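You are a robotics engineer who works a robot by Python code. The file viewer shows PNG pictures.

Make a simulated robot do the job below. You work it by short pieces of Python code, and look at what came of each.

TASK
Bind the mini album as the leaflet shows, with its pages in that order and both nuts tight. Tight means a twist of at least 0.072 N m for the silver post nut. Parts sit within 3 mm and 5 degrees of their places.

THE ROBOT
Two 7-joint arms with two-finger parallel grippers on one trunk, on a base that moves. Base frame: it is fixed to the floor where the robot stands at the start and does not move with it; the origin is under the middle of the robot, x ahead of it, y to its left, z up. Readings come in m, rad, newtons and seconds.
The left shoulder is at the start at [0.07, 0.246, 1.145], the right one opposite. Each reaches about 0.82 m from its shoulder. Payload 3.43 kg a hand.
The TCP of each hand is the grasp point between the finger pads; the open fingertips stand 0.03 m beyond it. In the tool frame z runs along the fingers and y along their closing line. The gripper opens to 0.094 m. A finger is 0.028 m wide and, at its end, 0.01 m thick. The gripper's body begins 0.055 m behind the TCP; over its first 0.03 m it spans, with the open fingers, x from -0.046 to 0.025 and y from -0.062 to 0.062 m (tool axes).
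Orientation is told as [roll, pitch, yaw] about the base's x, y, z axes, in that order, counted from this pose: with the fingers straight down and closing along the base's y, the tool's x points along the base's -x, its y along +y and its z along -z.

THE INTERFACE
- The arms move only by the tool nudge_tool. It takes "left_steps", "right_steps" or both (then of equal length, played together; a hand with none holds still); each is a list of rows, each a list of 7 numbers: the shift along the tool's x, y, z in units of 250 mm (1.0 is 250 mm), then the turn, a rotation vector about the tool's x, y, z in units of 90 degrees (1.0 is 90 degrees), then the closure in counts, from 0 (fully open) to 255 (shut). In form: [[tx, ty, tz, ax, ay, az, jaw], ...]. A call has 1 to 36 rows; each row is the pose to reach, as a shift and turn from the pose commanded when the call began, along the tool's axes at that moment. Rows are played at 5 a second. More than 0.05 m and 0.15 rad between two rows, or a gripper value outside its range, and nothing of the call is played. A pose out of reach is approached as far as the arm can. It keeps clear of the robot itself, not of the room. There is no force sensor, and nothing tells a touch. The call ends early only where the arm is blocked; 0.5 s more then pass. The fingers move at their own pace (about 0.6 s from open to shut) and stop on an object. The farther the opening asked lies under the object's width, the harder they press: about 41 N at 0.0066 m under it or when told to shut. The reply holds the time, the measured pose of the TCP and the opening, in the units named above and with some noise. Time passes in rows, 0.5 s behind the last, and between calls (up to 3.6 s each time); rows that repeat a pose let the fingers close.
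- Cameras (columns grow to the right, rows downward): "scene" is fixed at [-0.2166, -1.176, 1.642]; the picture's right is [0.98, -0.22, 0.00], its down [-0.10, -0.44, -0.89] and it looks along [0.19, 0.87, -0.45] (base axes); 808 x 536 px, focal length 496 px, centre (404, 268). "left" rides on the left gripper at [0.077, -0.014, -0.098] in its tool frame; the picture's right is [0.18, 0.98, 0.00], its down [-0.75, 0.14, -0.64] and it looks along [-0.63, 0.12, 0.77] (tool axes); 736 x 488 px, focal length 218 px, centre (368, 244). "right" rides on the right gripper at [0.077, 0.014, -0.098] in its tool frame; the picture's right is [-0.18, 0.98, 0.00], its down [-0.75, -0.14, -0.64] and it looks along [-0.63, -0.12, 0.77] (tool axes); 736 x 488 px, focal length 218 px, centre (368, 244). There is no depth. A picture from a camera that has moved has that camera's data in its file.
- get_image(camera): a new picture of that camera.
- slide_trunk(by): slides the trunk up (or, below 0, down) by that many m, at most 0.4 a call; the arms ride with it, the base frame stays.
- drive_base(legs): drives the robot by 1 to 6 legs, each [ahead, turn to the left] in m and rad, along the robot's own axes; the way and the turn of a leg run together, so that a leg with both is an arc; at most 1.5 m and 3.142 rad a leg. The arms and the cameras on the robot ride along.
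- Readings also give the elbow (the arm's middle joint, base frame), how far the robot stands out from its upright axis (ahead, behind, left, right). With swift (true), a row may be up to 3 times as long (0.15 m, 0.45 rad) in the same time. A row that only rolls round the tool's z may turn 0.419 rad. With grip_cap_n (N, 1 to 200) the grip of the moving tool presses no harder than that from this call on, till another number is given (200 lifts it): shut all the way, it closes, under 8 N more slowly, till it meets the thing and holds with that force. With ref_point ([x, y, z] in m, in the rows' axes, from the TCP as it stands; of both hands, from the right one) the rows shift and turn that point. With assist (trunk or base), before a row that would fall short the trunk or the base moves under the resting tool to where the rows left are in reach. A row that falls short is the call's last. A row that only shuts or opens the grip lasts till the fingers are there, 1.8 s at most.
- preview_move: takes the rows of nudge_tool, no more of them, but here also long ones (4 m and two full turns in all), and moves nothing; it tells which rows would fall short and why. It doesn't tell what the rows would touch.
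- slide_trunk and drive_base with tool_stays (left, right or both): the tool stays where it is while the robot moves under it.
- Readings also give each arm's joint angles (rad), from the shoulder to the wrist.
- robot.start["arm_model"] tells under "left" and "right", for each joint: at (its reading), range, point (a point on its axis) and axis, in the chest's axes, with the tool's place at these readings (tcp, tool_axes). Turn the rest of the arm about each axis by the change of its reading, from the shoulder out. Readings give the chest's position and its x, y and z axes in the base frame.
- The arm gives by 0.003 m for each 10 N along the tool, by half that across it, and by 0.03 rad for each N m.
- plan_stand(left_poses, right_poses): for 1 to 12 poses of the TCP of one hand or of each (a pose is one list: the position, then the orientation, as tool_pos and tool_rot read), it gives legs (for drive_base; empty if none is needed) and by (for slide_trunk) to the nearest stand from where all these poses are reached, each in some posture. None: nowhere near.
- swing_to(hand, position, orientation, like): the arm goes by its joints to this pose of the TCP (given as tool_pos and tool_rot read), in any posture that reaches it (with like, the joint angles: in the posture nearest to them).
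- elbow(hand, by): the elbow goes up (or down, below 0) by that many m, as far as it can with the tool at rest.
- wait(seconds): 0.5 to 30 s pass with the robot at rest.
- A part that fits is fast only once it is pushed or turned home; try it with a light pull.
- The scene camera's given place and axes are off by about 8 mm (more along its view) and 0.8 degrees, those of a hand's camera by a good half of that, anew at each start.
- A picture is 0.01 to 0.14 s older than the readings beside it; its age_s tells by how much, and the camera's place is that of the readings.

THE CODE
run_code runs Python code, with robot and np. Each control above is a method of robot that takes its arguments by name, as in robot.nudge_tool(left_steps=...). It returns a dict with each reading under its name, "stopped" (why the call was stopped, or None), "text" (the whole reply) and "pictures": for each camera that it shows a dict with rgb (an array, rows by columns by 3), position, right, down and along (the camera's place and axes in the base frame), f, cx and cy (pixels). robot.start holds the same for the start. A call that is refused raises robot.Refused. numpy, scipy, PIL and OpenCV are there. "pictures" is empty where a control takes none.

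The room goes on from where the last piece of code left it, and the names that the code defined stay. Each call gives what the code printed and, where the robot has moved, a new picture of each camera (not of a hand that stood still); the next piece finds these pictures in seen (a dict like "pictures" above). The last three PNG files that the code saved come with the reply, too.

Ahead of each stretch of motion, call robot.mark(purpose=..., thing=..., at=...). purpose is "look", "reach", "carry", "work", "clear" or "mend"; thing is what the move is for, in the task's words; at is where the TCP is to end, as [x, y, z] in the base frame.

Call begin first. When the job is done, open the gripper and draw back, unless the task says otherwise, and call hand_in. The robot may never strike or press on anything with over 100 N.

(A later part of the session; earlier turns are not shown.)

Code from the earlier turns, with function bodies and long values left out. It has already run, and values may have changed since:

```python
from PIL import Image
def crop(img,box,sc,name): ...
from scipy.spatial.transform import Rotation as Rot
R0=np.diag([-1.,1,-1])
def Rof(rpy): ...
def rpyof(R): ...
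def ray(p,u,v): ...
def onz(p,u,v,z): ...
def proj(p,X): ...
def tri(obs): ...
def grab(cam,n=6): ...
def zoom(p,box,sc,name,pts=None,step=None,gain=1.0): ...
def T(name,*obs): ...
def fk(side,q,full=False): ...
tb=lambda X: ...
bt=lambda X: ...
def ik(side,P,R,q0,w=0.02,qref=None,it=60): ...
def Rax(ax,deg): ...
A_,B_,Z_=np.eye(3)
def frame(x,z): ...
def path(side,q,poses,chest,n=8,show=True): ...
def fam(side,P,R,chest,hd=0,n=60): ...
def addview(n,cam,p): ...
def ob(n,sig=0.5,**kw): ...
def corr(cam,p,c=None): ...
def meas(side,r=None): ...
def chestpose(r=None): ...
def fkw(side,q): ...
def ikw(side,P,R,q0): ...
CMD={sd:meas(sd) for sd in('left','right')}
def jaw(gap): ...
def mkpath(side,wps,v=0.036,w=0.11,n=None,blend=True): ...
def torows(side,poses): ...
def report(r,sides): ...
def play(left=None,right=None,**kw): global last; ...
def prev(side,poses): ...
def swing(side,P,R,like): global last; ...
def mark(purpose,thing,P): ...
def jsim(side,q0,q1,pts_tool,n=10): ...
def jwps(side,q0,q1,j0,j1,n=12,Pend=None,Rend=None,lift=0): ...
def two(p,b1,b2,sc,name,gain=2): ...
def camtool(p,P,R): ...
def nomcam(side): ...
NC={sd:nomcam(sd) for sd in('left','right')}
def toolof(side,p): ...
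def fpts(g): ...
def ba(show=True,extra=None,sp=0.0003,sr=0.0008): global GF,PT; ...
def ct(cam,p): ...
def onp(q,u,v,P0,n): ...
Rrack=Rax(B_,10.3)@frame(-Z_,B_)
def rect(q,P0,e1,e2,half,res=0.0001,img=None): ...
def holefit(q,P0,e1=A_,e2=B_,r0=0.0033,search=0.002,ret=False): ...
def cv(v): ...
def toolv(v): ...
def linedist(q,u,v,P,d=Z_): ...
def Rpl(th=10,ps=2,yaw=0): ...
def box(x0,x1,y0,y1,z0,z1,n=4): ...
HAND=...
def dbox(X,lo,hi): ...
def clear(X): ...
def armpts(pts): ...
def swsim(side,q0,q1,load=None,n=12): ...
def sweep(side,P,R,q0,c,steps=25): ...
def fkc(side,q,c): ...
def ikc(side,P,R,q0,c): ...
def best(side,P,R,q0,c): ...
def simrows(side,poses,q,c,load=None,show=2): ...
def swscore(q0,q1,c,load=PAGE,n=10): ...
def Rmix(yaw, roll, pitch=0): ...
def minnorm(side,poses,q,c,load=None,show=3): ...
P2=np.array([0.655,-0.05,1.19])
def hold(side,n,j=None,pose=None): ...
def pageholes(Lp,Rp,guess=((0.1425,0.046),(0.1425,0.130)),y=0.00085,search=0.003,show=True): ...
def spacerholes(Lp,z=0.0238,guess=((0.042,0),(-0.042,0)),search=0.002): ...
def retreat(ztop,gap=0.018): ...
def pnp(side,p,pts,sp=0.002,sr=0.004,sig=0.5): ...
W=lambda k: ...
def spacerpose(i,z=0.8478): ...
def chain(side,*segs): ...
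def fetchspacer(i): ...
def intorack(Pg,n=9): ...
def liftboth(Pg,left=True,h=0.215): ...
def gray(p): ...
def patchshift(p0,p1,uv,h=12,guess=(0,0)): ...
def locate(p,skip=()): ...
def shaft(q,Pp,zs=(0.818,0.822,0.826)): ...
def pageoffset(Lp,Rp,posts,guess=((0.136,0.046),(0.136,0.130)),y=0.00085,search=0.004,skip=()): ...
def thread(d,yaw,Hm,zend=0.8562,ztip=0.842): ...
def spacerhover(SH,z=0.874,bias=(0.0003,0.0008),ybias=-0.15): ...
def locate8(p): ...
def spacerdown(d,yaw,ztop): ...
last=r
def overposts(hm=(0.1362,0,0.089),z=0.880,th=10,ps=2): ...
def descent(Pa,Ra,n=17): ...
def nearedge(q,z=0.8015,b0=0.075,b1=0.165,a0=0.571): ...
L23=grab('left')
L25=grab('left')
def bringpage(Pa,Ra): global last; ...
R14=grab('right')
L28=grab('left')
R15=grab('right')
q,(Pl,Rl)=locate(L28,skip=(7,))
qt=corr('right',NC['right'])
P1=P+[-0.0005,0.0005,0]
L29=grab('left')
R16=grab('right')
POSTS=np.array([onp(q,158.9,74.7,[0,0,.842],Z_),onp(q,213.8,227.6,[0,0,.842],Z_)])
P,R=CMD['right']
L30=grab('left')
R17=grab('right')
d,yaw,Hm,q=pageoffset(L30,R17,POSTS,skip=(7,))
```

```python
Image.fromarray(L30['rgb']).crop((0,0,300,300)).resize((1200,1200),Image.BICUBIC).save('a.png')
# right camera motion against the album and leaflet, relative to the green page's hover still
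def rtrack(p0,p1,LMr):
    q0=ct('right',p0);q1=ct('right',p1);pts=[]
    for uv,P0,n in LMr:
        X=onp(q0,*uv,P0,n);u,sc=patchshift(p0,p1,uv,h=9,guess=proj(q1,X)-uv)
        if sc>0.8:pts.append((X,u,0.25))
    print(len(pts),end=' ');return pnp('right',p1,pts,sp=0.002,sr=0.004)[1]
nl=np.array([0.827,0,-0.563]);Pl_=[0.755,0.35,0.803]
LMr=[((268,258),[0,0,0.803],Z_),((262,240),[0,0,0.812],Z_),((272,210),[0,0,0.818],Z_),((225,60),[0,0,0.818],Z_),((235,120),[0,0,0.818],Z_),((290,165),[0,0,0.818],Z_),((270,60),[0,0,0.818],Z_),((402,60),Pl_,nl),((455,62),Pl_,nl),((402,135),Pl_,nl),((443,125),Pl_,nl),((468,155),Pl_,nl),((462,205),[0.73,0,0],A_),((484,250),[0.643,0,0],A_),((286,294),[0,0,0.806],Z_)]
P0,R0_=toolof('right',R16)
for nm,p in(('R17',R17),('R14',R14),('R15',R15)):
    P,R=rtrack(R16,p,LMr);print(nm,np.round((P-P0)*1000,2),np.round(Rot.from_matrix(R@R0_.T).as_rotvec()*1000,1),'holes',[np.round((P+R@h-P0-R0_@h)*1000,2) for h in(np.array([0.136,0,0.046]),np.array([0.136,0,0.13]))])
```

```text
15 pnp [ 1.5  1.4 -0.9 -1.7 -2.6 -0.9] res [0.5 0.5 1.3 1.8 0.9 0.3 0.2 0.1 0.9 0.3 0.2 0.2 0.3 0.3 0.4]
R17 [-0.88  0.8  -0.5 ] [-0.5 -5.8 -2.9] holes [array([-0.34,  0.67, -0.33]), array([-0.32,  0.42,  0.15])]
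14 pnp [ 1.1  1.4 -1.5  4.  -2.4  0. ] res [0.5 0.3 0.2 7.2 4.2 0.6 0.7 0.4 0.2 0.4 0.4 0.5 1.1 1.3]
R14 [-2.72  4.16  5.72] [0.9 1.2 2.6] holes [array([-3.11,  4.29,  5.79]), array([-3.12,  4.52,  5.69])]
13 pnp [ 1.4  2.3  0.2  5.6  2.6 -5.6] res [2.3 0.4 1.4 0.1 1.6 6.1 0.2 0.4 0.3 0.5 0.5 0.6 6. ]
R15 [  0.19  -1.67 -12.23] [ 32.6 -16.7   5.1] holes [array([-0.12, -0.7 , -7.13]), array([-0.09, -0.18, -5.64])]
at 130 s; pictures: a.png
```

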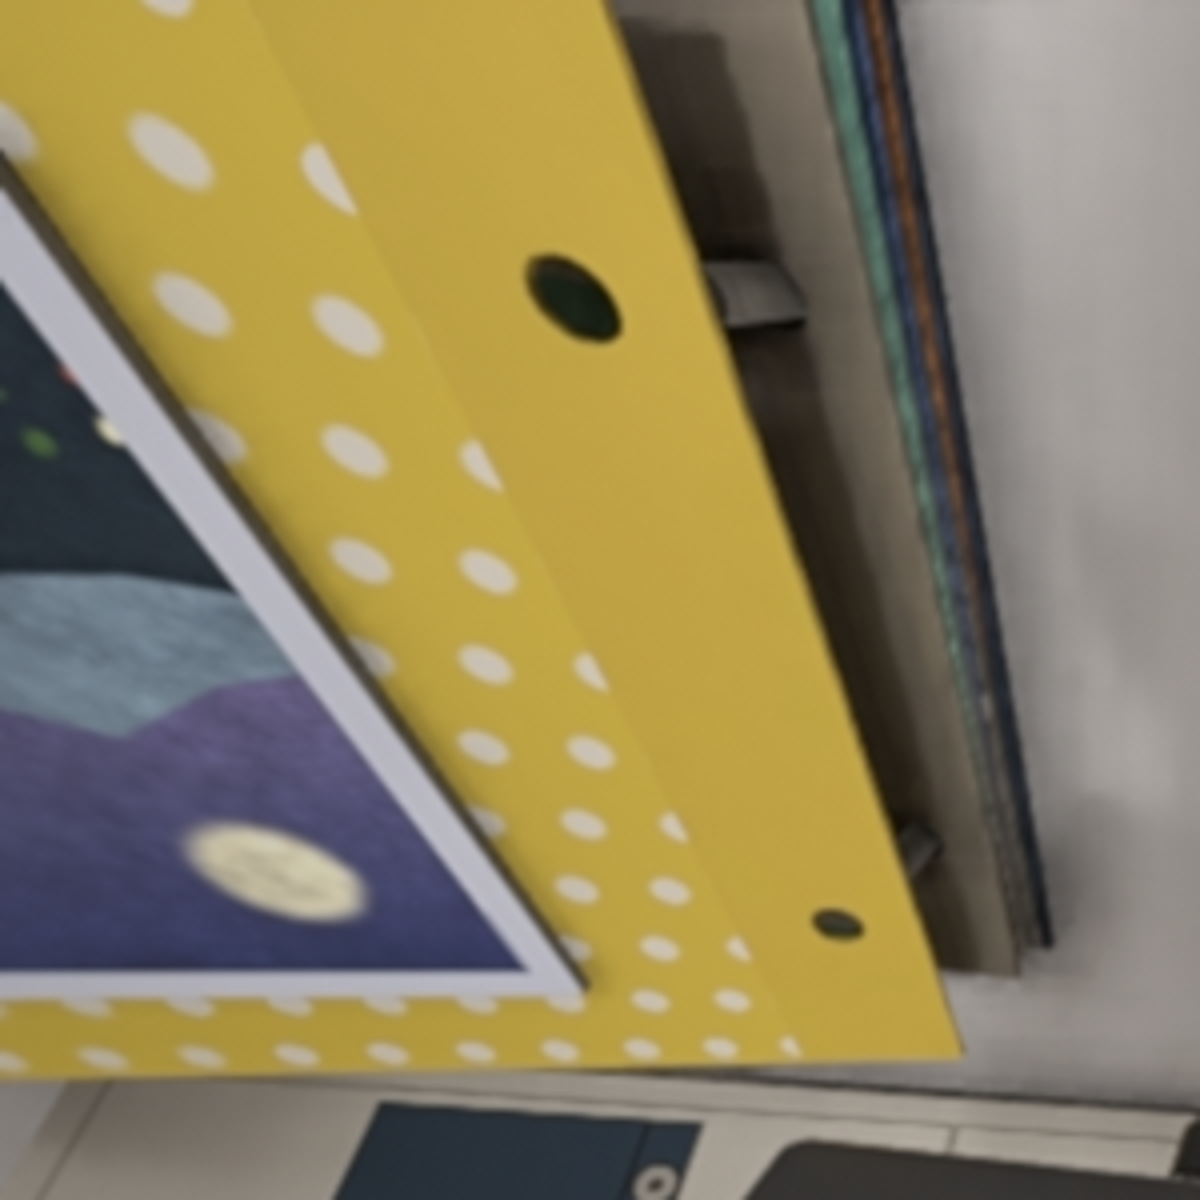

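```python
P,R=CMD['right'];P1=P+[0,0.0002,0];P1[2]=0.857
play(right=mkpath('right',[(P1,None,None)],n=6))
L31=grab('left')
two(L31,(145,40,250,105),(185,190,270,260),7.5,'a.png',gain=1.1)
```

```text
["right joints allow a turn about the tool's z of: [3.665, -2.269]"]
right P [0.5638 0.0262 0.8551] dP mm [-0.6  0.9 -1.9] dR mrad [ 1. -5. -0.] gap 0.0008 q [ 0.78  0.42  1.37  1.93 -1.48  1.98 -0.65] elbow [ 0.383 -0.305  0.942]
t 131.9 chest [0.1267 0.0362 1.1414]
at 132 s; pictures: scene, right, a.png
```

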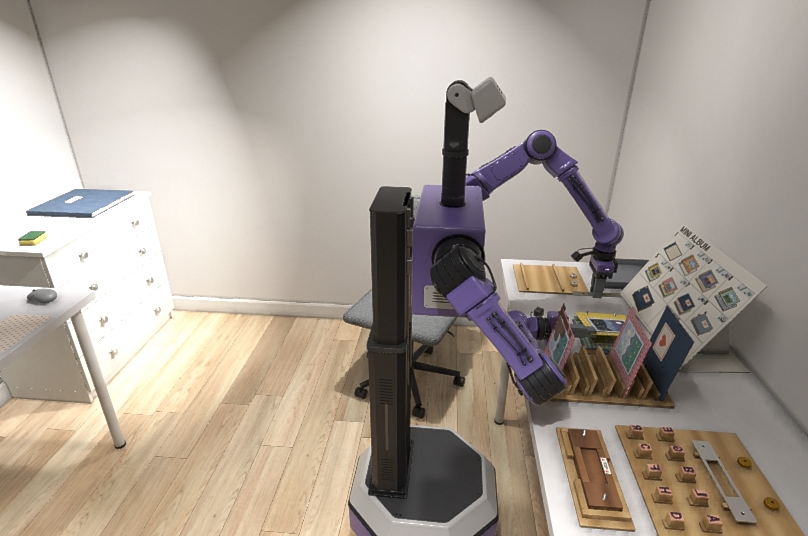

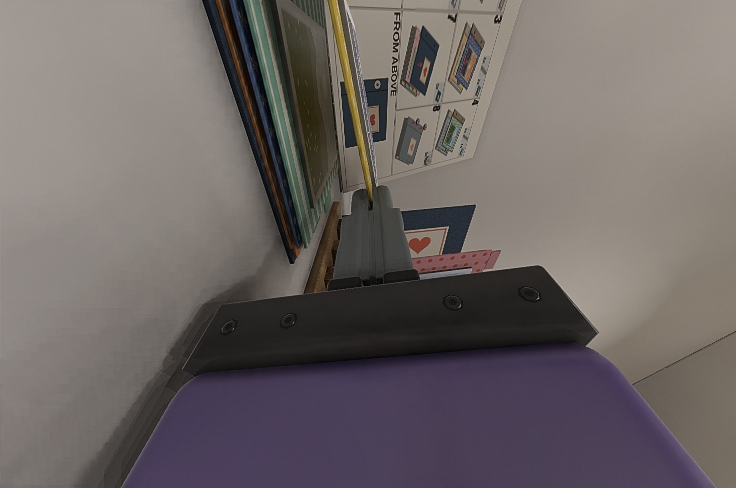

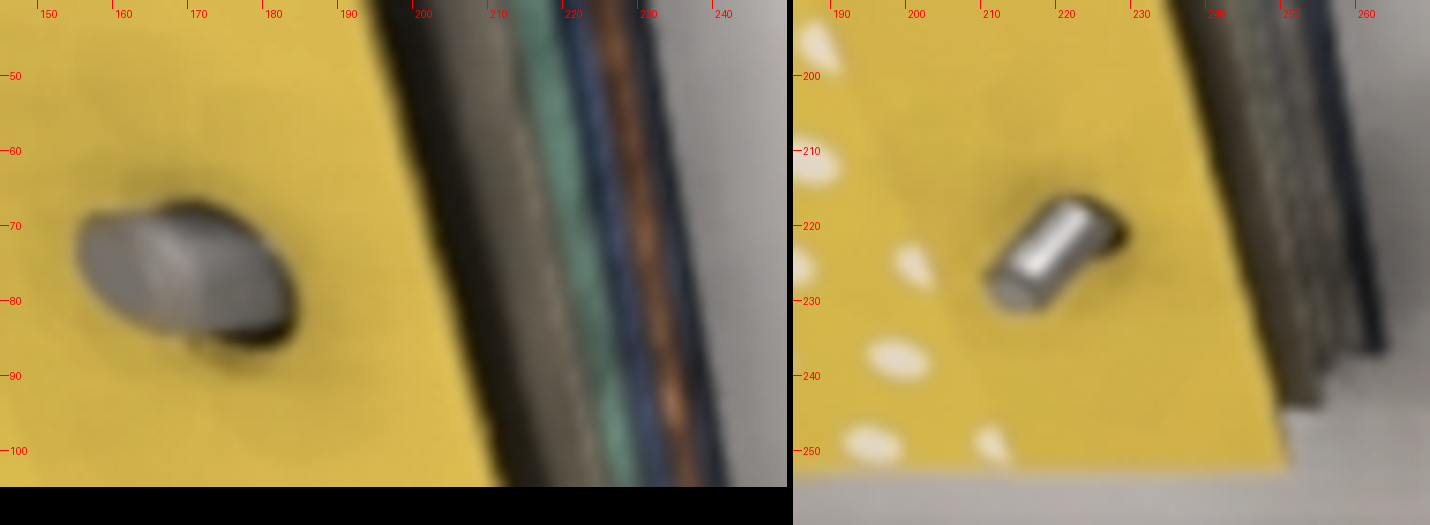

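```python
q,_=locate(L31,skip=(7,))
POSTS=np.array([onp(q,160.4,76.8,[0,0,.842],Z_),onp(q,214.8,229,[0,0,.842],Z_)]);print(POSTS)
SH=spacerholes(L25,z=0.0252,search=0.003)
Ph,Rs=spacerhover(SH,0.877,bias=(-0.0003,0.0008),ybias=-0.4)
pr=retreat(0.8165)
r=robot.preview_move(right_steps=torows('right',pr));print(r['text'])
assert 'every row' in r['text']
pl=hold('left',13)+mkpath('left',[((Ph+CMD['left'][0])/2+[0,0,0.006],None,None),(Ph,Rs,None)],n=10)
mark('clear','yellow page',P2)
play(left=pl,right=pr)
L32=grab('left')
q,(P,R)=locate8(L32);print(P,R[1,0])
print('holes',[P+R@h for h in SH],'posts',POSTS,'post px',proj(q,POSTS[0]),nearedge(q))
two(L32,(395,40,440,75),(360,125,410,165),14,'a.png',gain=1.3)
```

```text
8 features pnp [ 0.3 -0.4 -0.1 -1.4 -3.  -0.8] res [0.1 0.1 0.1 0.2 0.1 0.1 0.6 0.2]
[[0.6061 0.1603 0.842 ]
 [0.6907 0.1622 0.842 ]]
hole tool [ 0.0392 -0.0003  0.0252] D 7.45 rms 0.07 [385.2994 149.8569]
hole tool [-0.0454  0.      0.0252] D 6.92 rms 0.17 [358.7066 265.5274]
spacing 0.0845700527144722
hover [0.6451 0.1619 0.877 ] 0.6723616298052036
every row is in reach
["left joints allow a turn about the tool's z of: [4.538, -2.269]", "right joints allow a turn about the tool's z of: [4.712, -3.491]"]
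left P [0.6446 0.1592 0.8762] dP mm [-0.5 -2.7 -0.8] dR mrad [-5. -2.  3.] gap 0.0226 q [ 2.24  0.1   0.4   1.66 -0.36 -0.84  0.88] elbow [0.444 0.296 1.298]
right P [ 0.6551 -0.0494  1.1899] dP mm [ 0.1  0.6 -0.1] dR mrad [-2. -1. -2.] gap 0.026 q [ 1.07  0.84  2.23  2.33 -0.12  1.21 -1.35] elbow [ 0.384 -0.413  1.056]
t 137.9 chest [0.1267 0.0362 1.1414]
10 features pnp [ 0.5 -0.3  0.8 -1.7  3.   1.3] res [0.  0.2 0.1 0.1 0.  0.8 0.1 0.  0.1 0.1]
[0.6447 0.1618 0.8749] -0.01531945817665553
holes [array([0.6056, 0.1608, 0.8496]), array([0.6902, 0.1625, 0.8498])] posts [[0.6061 0.1603 0.842 ]
 [0.6907 0.1622 0.842 ]] post px [383.2939 146.213 ] (np.float64(0.5695), 'yaw', np.float64(0.87), np.float64(0.03))
at 138 s; pictures: scene, right, left, a.png
```

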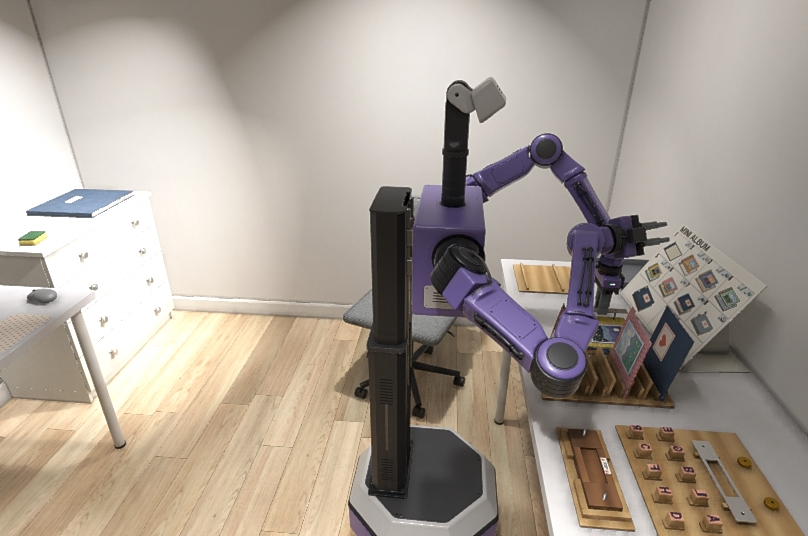

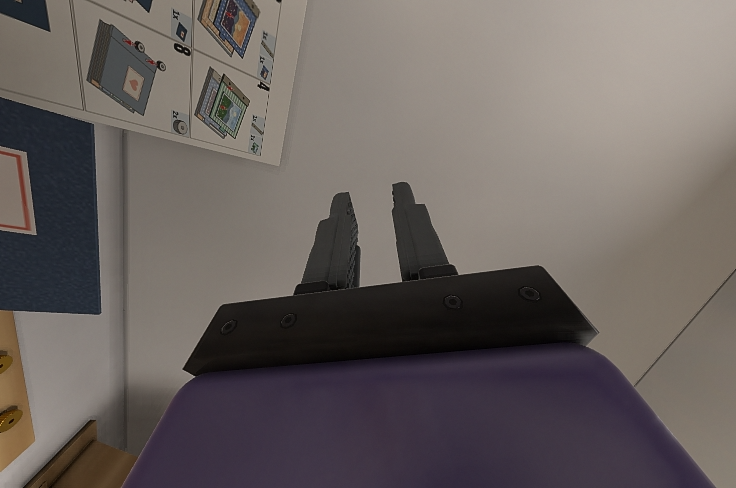

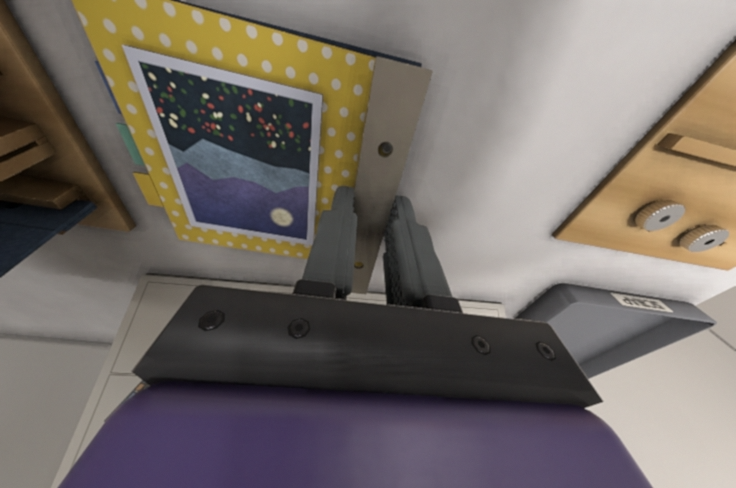

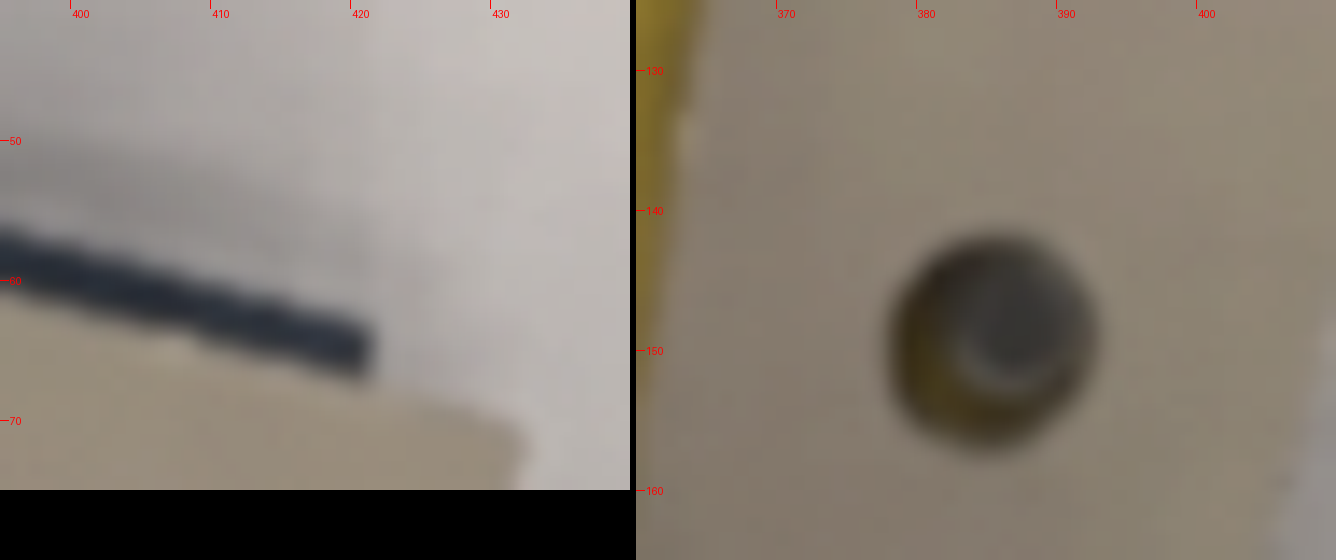

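```python
P,R=CMD['left']
mark('carry','fourth spacer',[P[0]+.001,P[1]+.001,0.853])
play(left=mkpath('left',[(P+[0.001,0.001,-0.003],None,None)],n=2))
L33=grab('left')
q,(P,R)=locate8(L33);print(P,R[1,0])
Hh=[P+R@h for h in SH];print('holes',Hh,'px of a centred post',proj(q,[Hh[0][0],Hh[0][1],.842]),proj(q,[Hh[1][0],Hh[1][1],.842]),nearedge(q))
two(L33,(365,130,405,170),(340,245,380,285),16,'a.png',gain=1.6)
```

```text
["left joints allow a turn about the tool's z of: [4.538, -2.269]"]
left P [0.6472 0.1626 0.8728] dP mm [ 1.2 -0.3 -1.2] dR mrad [-5. -2.  3.] gap 0.0226 q [ 2.23  0.1   0.4   1.65 -0.36 -0.84  0.88] elbow [0.445 0.295 1.301]
t 138.7 chest [0.1268 0.0363 1.1414]
10 features pnp [ 1.2 -0.6  0.5  0.7  2.2  1.2] res [0.2 0.2 0.1 0.1 0.1 0.8 0.1 0.2 0.  0.1]
[0.647  0.163  0.8728] -0.015714691610589866
holes [array([0.6078, 0.162 , 0.8476]), array([0.6924, 0.1636, 0.8477])] px of a centred post [384.7001 146.4859] [358.9815 260.1932] (np.float64(0.5694), 'yaw', np.float64(0.88), np.float64(0.03))
at 139 s; pictures: scene, a.png
```

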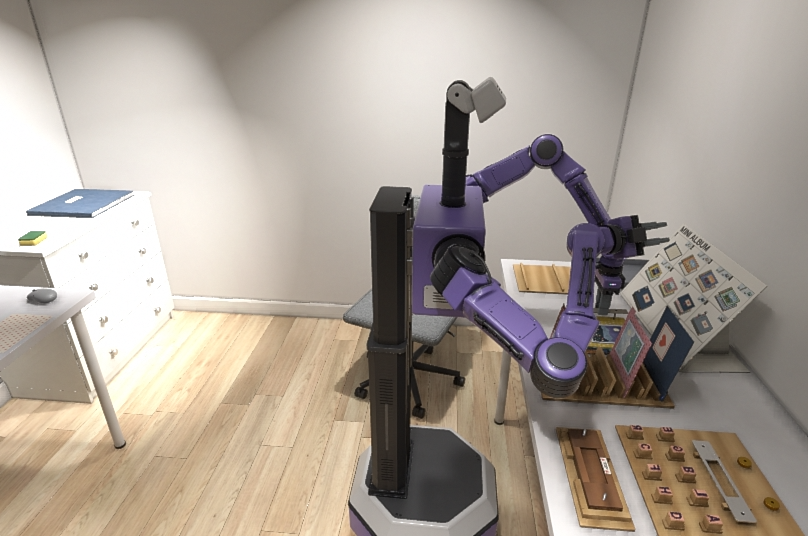

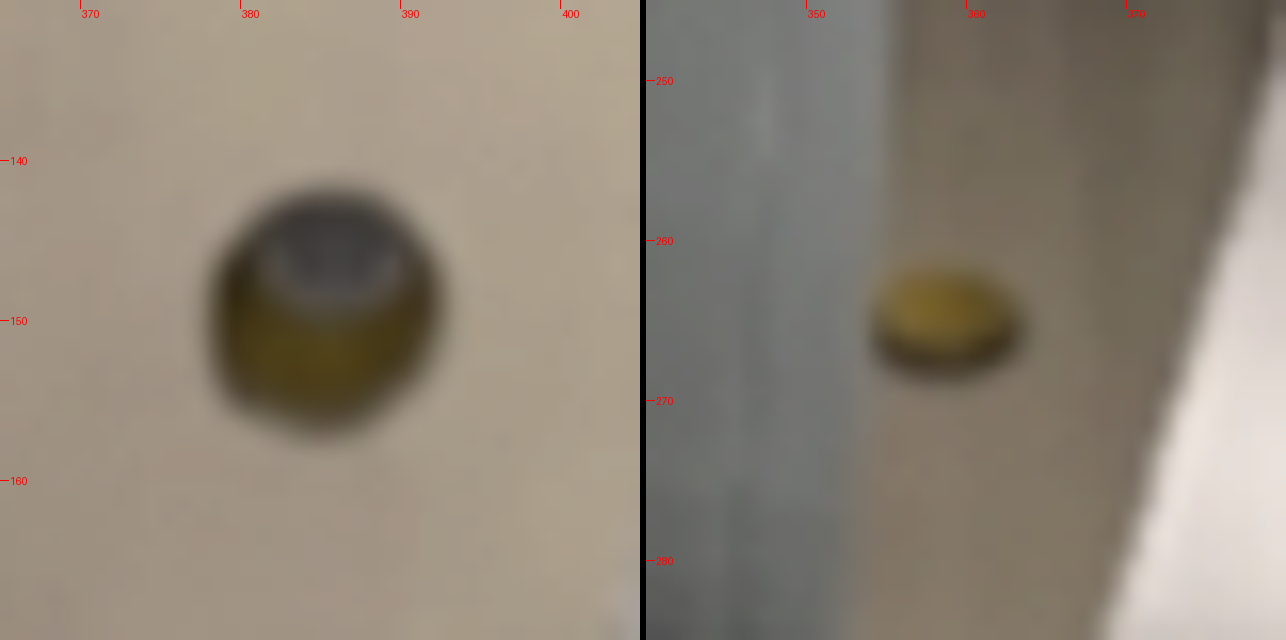

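```python
P,R=CMD['left'];P1=P+[-0.0006,0.0002,-0.002];Pd=P1.copy();Pd[2]=0.853
play(left=chain('left',([(P1,None,None)],1),([(Pd,None,None)],6)))
L34=grab('left');print(toolof('left',L34))
zoom(L34,(320,110,440,310),5,'a.png',gain=1.5)
```

```text
["left joints allow a turn about the tool's z of: [4.538, -2.269]"]
left P [0.6466 0.1617 0.8518] dP mm [ 1.1 -1.4 -1.2] dR mrad [-5. -4.  5.] gap 0.0226 q [ 2.18  0.09  0.39  1.64 -0.4  -0.8   0.89] elbow [0.454 0.295 1.283]
t 140.5 chest [0.1268 0.0363 1.1414]
(array([0.6449, 0.1624, 0.8532]), array([[-0.9999, -0.0162,  0.0029],
       [-0.0162,  0.9999, -0.0029],
       [-0.0029, -0.0029, -1.    ]]))
at 140 s; pictures: scene, left, a.png
```

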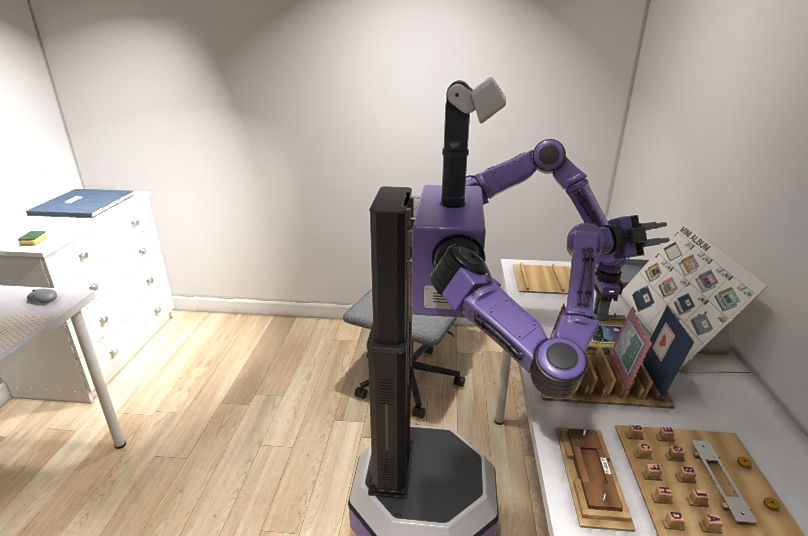

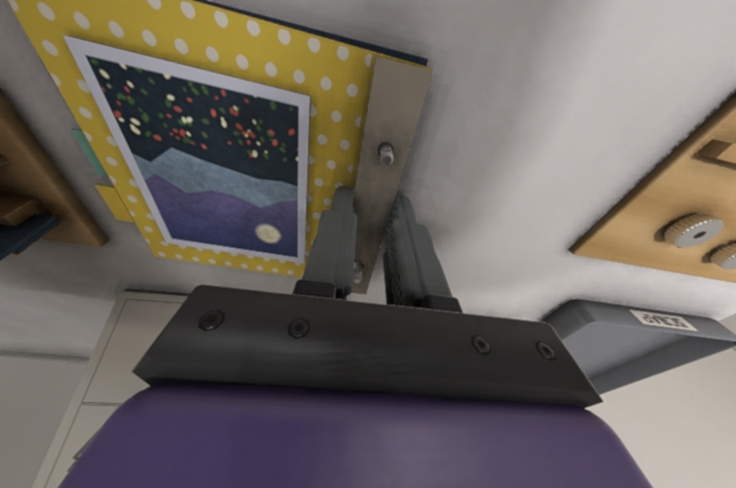

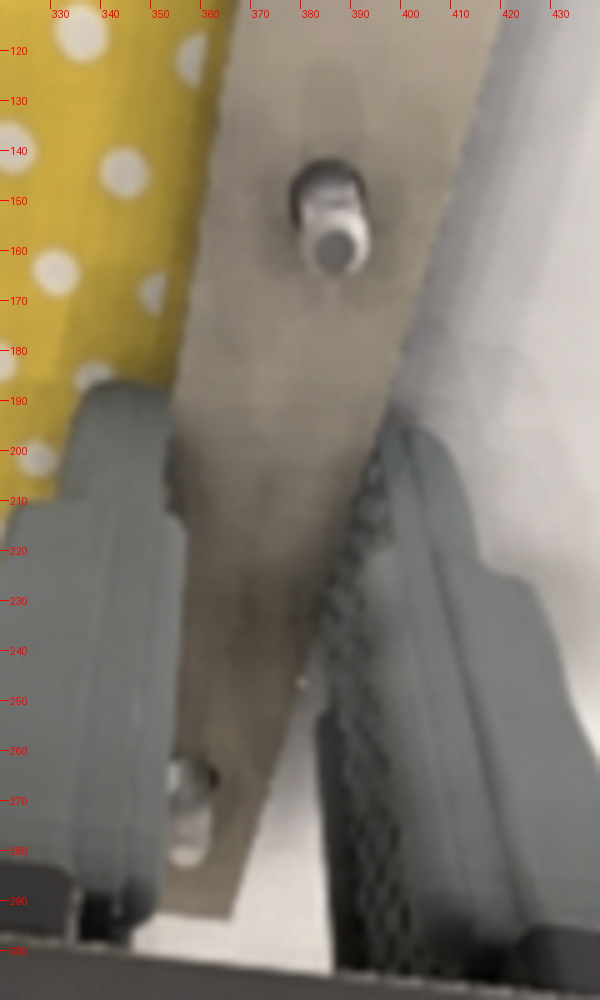

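```python
two(L34,(655,200,736,280),(655,200,736,280),8,'a.png',gain=1.1)
two(L23,(655,200,736,280),(655,200,736,280),8,'b.png',gain=1.1)
Image.open('a.png').crop((0,0,648,640)).save('a.png')
zoom(L31,(525,140,665,230),9,'b.png',gain=1.1)
q=cv('L4')
for k in('n1','n2'):
    for r0 in(0.0115,0.013):
        print(k,holefit(q,W(k),r0=r0,search=0.001))
im,x,y=rect(q,W('n1'),A_,B_,0.025,0.0001);Image.fromarray(np.clip(im,0,255).astype(np.uint8)).resize((1000,1000)).save('c.png')
```

```text
n1 (array([0.6192, 0.3929, 0.8203]), np.float64(0.012209709439749743), np.float64(0.0004253627505843301))
n1 (array([0.6193, 0.3927, 0.8203]), np.float64(0.012374455044492102), np.float64(0.0003054863691982134))
n2 (array([0.6304, 0.4562, 0.8202]), np.float64(0.01196861950695217), np.float64(0.00043918290863165536))
n2 (array([0.6303, 0.4553, 0.8202]), np.float64(0.012450196933741392), np.float64(0.00042963928676837613))
at 140 s; pictures: a.png, b.png, c.png
```

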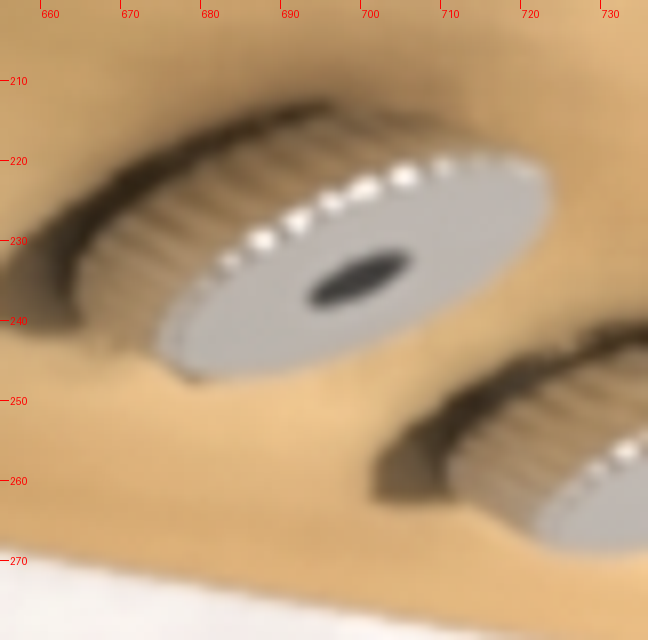

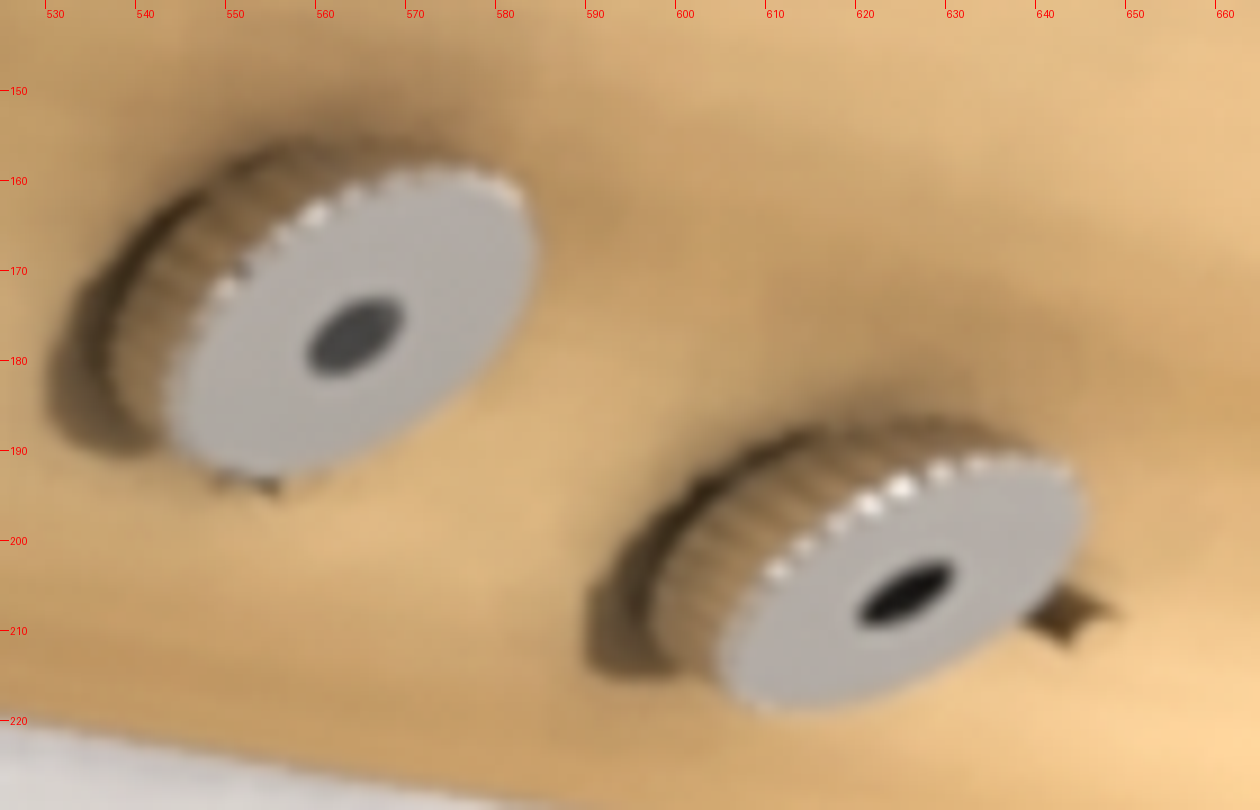

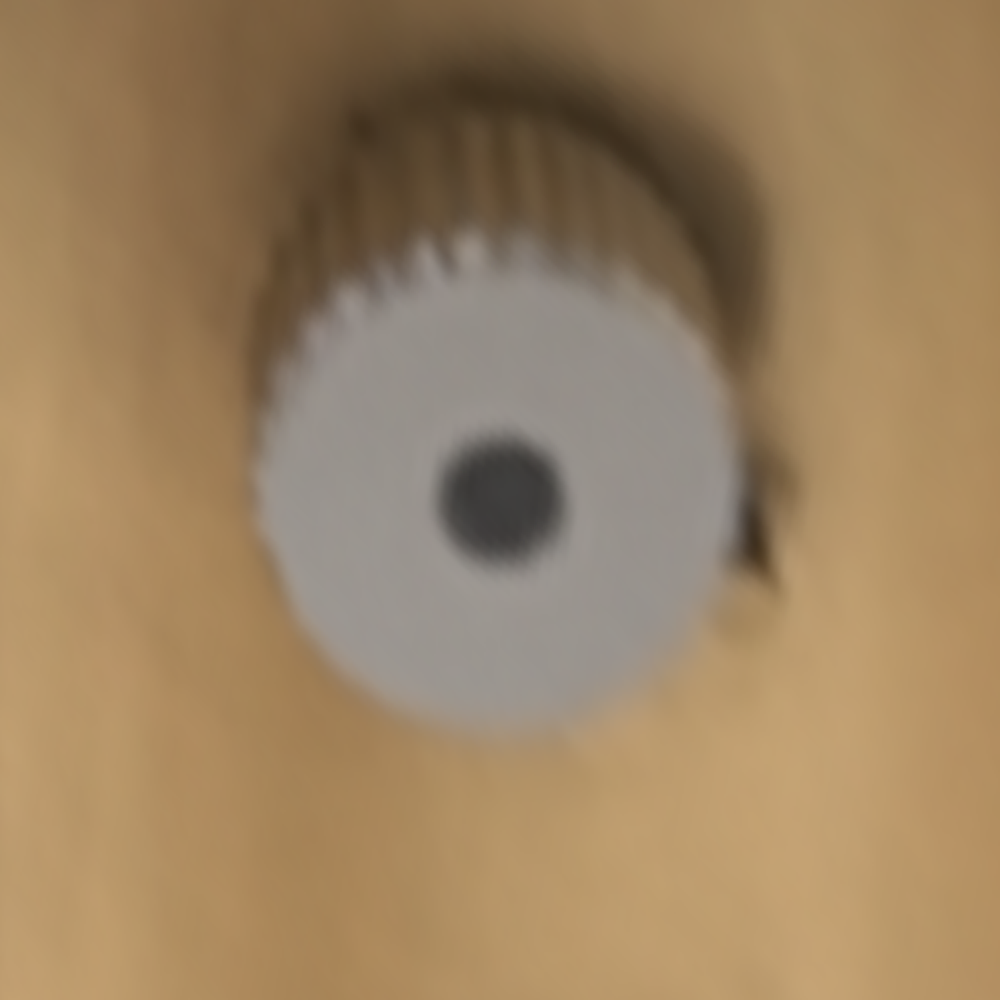

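```python
P,R=CMD['left'];up=P.copy();up[2]=0.884
Pn=np.array([0.6195,0.3938,0.860])
pl=chain('left',('hold',2,jaw(.036)),([(up,None,None),(up+[-0.005,0.04,0.008],None,None),(Pn+[0.002,-0.02,0.028],R0,None),(Pn,R0,None)],13))
mark('reach','first nut',[Pn[0],Pn[1],0.844])
play(left=pl)
L35=grab('left')
def nutintool(Lp,z,guess=(0,0),search=0.003):
    q=corr('left',NC['left']);q['rgb']=Lp['rgb']
    C,r_,e=holefit(q,np.array([guess[0],guess[1],z]),r0=0.0031,search=search);print('nut hole in tool',C,'D %.2f rms %.2f'%(2000*r_,1000*e),proj(q,C));return C
Pt,Rt_=toolof('left',L35);print(Pt)
nutintool(L35,Pt[2]-0.8203)
zoom(L35,(320,140,440,260),8,'a.png',gain=1.2)
qn=np.array(last['right_joint angles']);c=chestpose()[0]
Pm=np.array([0.652,-0.298,1.125]);qA,e=ikw('right',Pm,Rrack,[1.2,1.15,2.0,1.3,0.4,-1.85,-0.75])
f=sweep('right',Pm,Rrack,qA,c);sc=[swscore(qn,b[0],c,load=HAND[:64],n=14)[0] for b in f[:24:4]];print(qA,sc)
assert min(sc)>0.03
Pg=np.array([0.6392,-0.2155,0.9625])
mark('reach','pink page',Pg)
swing('right',Pm,Rrack,qA)
```

```text
["left joints allow a turn about the tool's z of: [4.014, -3.665]"]
left P [0.6182 0.394  0.8589] dP mm [-1.3  0.2 -1.1] dR mrad [-2. -2. -2.] gap 0.0356 q [ 2.37  0.6   0.08  1.77 -0.59 -0.81  0.5 ] elbow [0.391 0.439 1.292]
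t 144.3 chest [0.1268 0.0352 1.1413]
[0.617  0.3942 0.859 ]
nut hole in tool [-0.0018  0.      0.0387] D 6.27 rms 0.11 [369.9026 206.262 ]
[ 1.2108  1.1899  2.0183  1.2837  0.4261 -1.8512 -0.736 ] [np.float64(0.104), np.float64(0.089), np.float64(0.077), np.float64(0.065), np.float64(0.051), np.float64(0.032)]
right P [ 0.653  -0.2988  1.1258] dP mm [ 1.  -0.8  0.8] dR mrad [-1.  3. -1.] gap 0.026 q [ 1.23  1.19  2.    1.28  0.43 -1.86 -0.74] elbow [ 0.314 -0.475  1.105]
t 148.2 chest [0.1268 0.0351 1.1413]
at 148 s; pictures: scene, right, left, a.png
```

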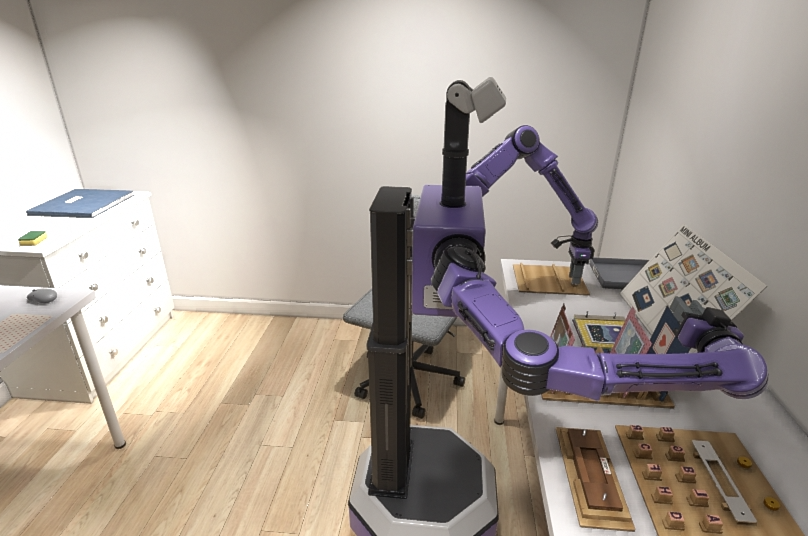

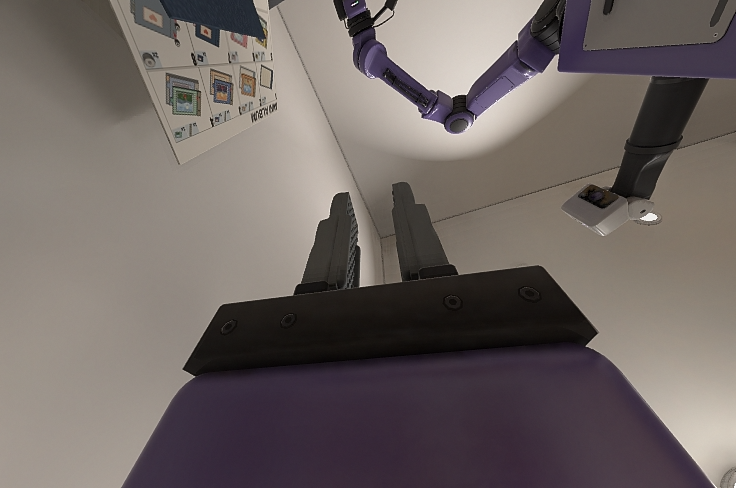

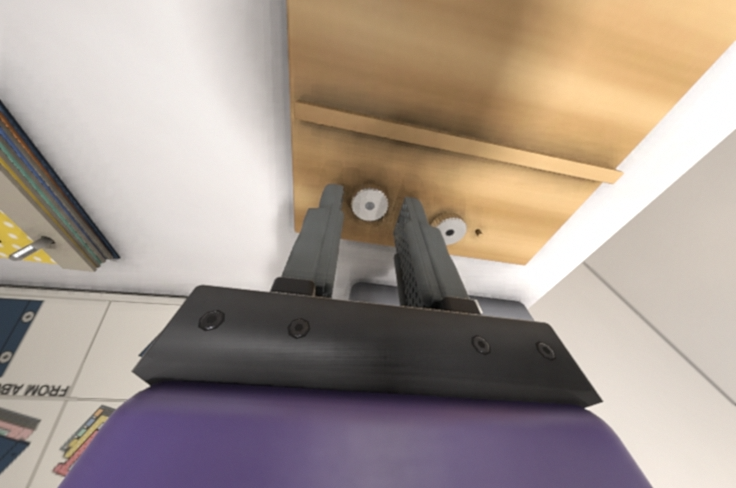

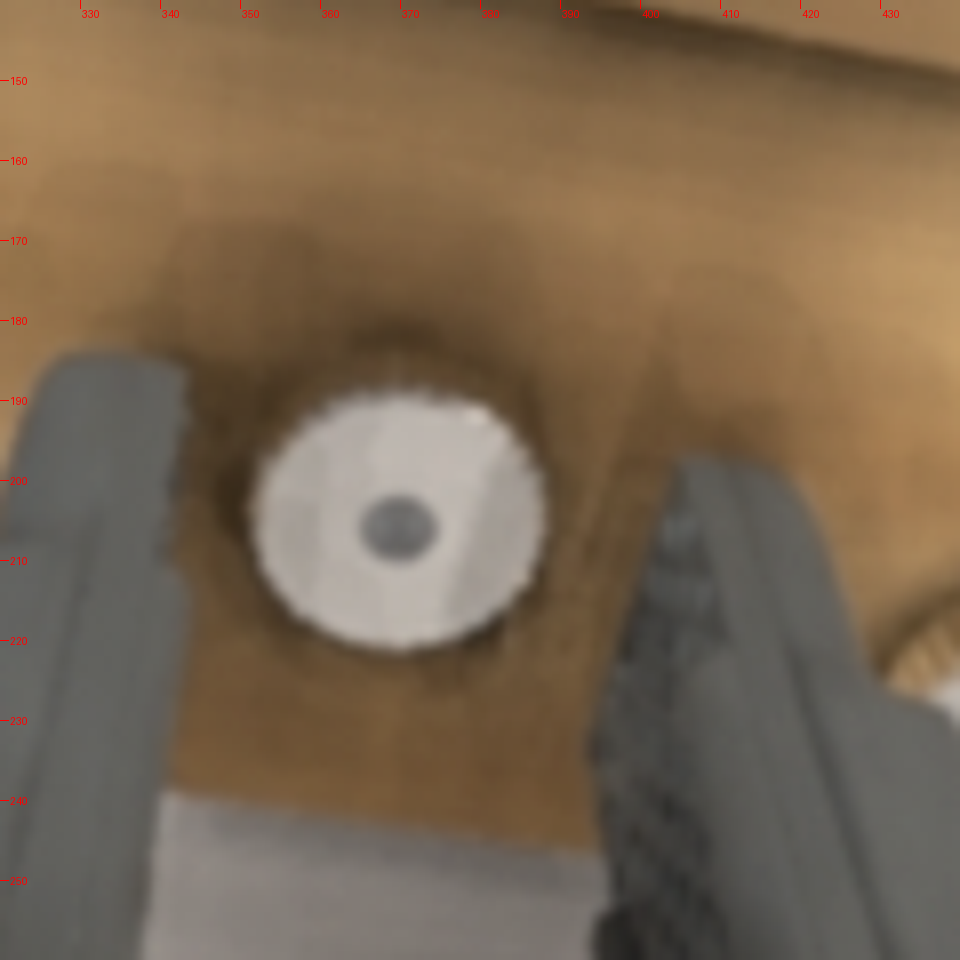

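```python
P,R=CMD['left']
pl=mkpath('left',[(P+[0.0015,0,-0.006],None,None),(P+[0.0015,0,-0.0168],None,None)],n=6)
pr=intorack(Pg,11)
r=robot.preview_move(right_steps=torows('right',pr));print(r['text'])
assert 'every row' in r['text']
play(left=pl,right=pr)
R18=grab('right');L36=grab('left')
Pt,Rt_=toolof('left',L36);print(Pt)
nutintool(L36,Pt[2]-0.8203)
zoom(R18,(280,120,480,300),5,'a.png',gain=1.9)
zoom(L36,(320,160,440,260),8,'b.png',gain=1.2)
```

```text
every row is in reach
["left joints allow a turn about the tool's z of: [3.84, -3.665]", "right joints allow a turn about the tool's z of: [4.538, -2.094]"]
left P [0.6227 0.3924 0.8416] dP mm [ 1.7 -1.4 -1.6] dR mrad [-2. -2. -2.] gap 0.0356 q [ 2.31  0.59  0.09  1.74 -0.6  -0.78  0.49] elbow [0.401 0.44  1.283]
right P [ 0.6384 -0.216   0.9605] dP mm [-0.8 -0.5 -2. ] dR mrad [-1.  3.  3.] gap 0.026 q [ 1.    1.1   1.83  1.38  0.34 -1.58 -1.23] elbow [ 0.324 -0.459  1.065]
t 150.8 chest [0.1268 0.0351 1.1413]
[0.6208 0.3922 0.8423]
nut hole in tool [0.0016 0.0009 0.022 ] D 6.44 rms 0.07 [372.5841 215.9059]
at 151 s; pictures: scene, right, left, a.png, b.png
```

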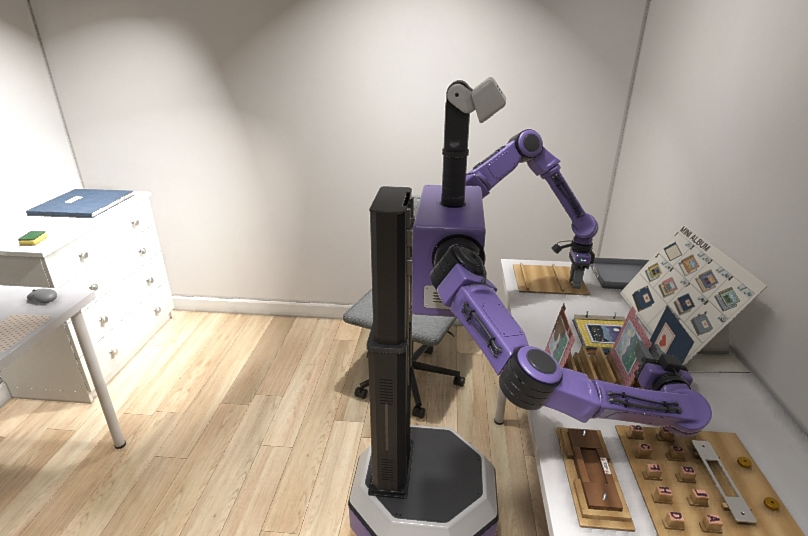

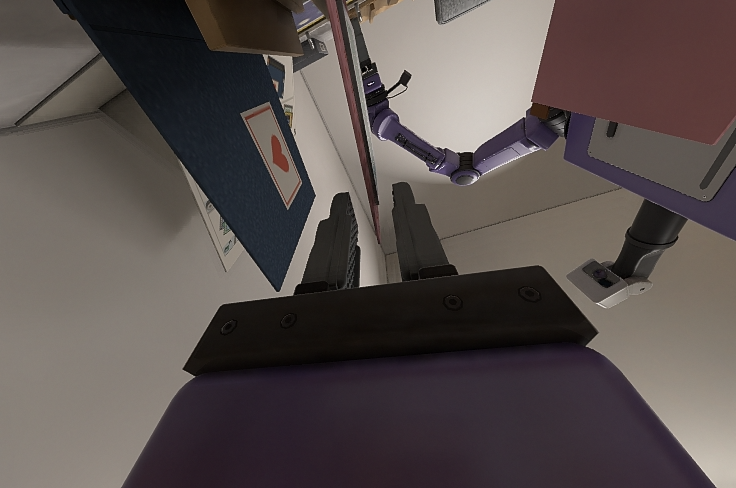

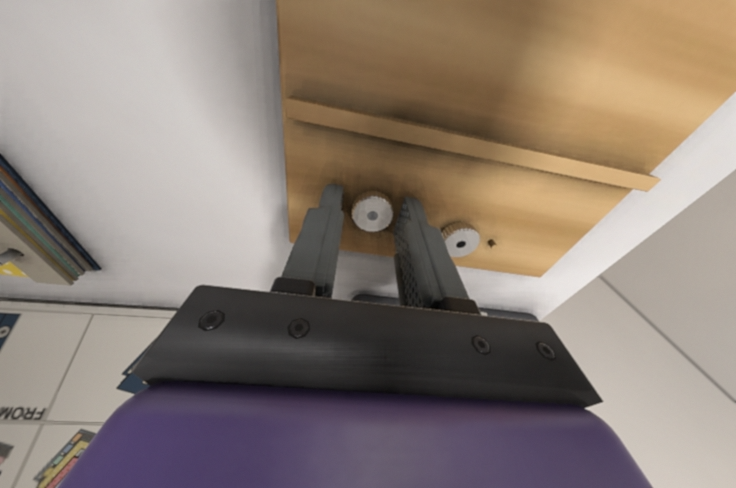

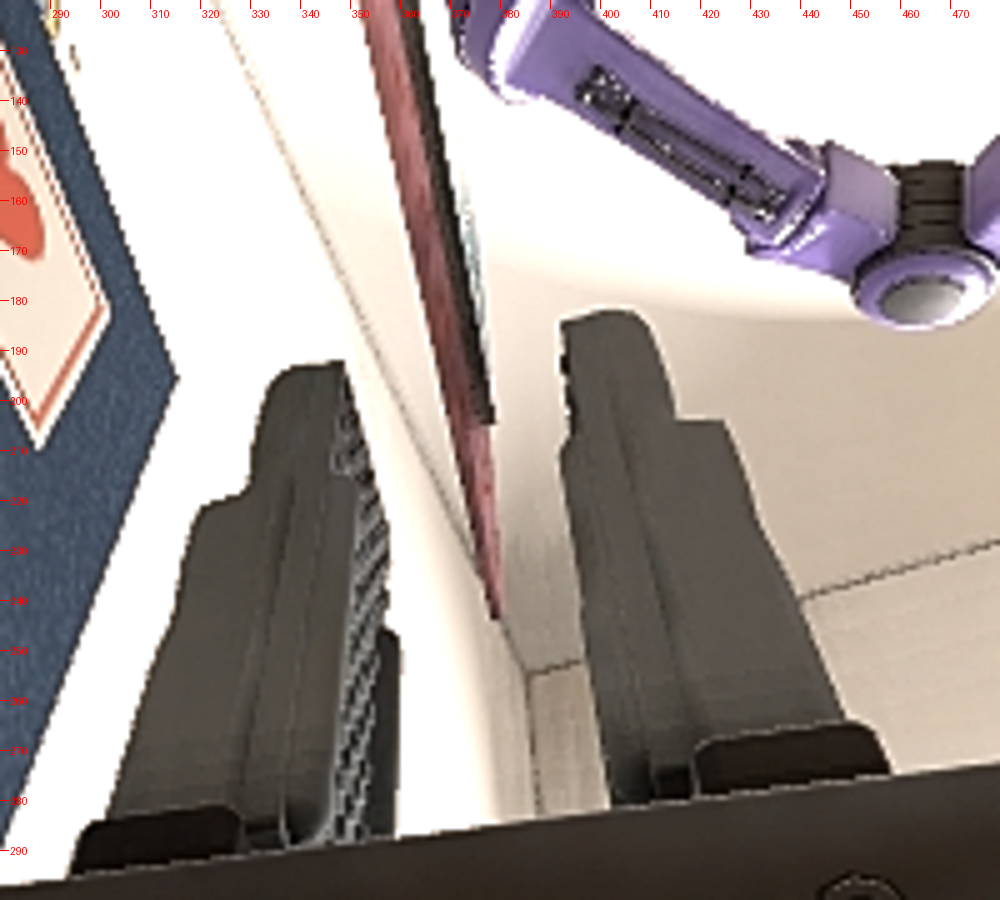

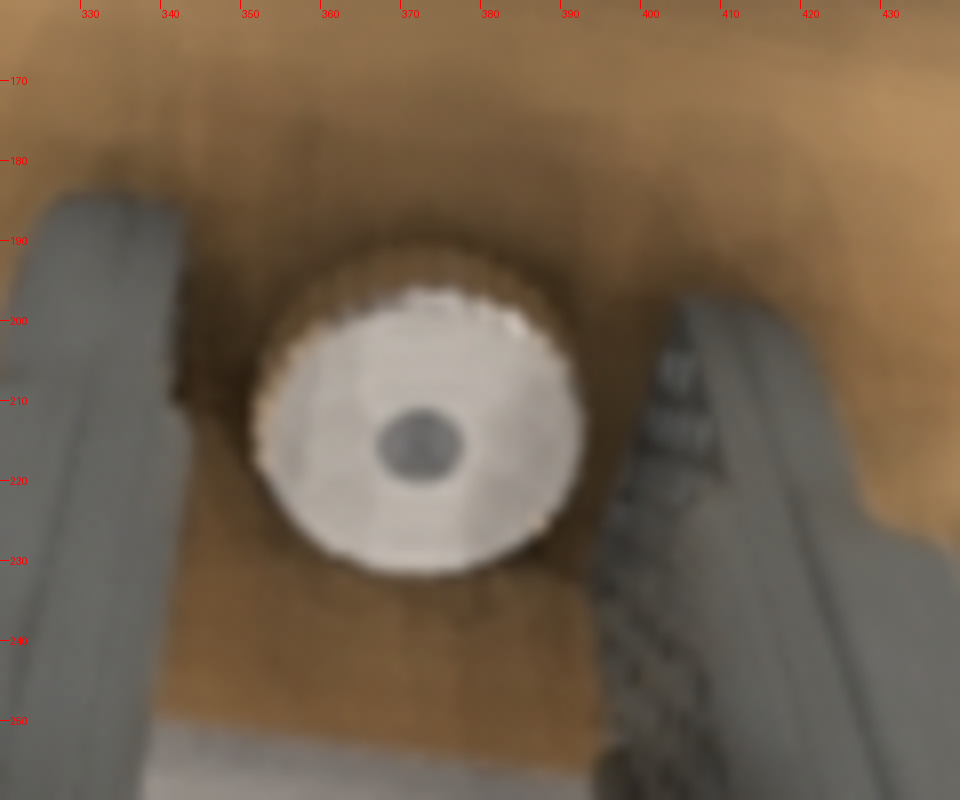

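```python
P,R=CMD['left']
pl=mkpath('left',[(P+[-0.0008,0.0004,0],None,None)],n=2)
Pg=Pg+[-0.0005,0,0]
pr=chain('right',([(Pg,None,255)],1),('hold',1,255),([(Pg-Rrack[:,0]*0.228,None,None)],12))
mark('carry','pink page',[0.563,0.026,0.858])
play(left=pl,right=pr)
L37=grab('left')
Pt,Rt_=toolof('left',L37);print(Pt)
nutintool(L37,0.022)
```

```text
["left joints allow a turn about the tool's z of: [3.84, -3.665]", "right joints allow a turn about the tool's z of: [4.014, -2.443]"]
left P [0.6219 0.3934 0.8412] dP mm [ 1.7 -0.8 -2. ] dR mrad [-2. -2. -2.] gap 0.0356 q [ 2.31  0.6   0.09  1.74 -0.6  -0.77  0.49] elbow [0.403 0.438 1.282]
right P [ 0.6799 -0.2143  1.1844] dP mm [ 0.4  1.2 -2.4] dR mrad [-3.  1.  4.] gap 0.0005 q [ 1.42  1.06  1.91  1.34  0.31 -1.6  -0.72] elbow [ 0.354 -0.452  1.125]
t 154.3 chest [0.1268 0.0351 1.1412]
[0.6187 0.3936 0.8422]
nut hole in tool [ 0.0005 -0.0007  0.022 ] D 6.44 rms 0.08 [369.6225 216.9809]
at 154 s; pictures: scene, right
```

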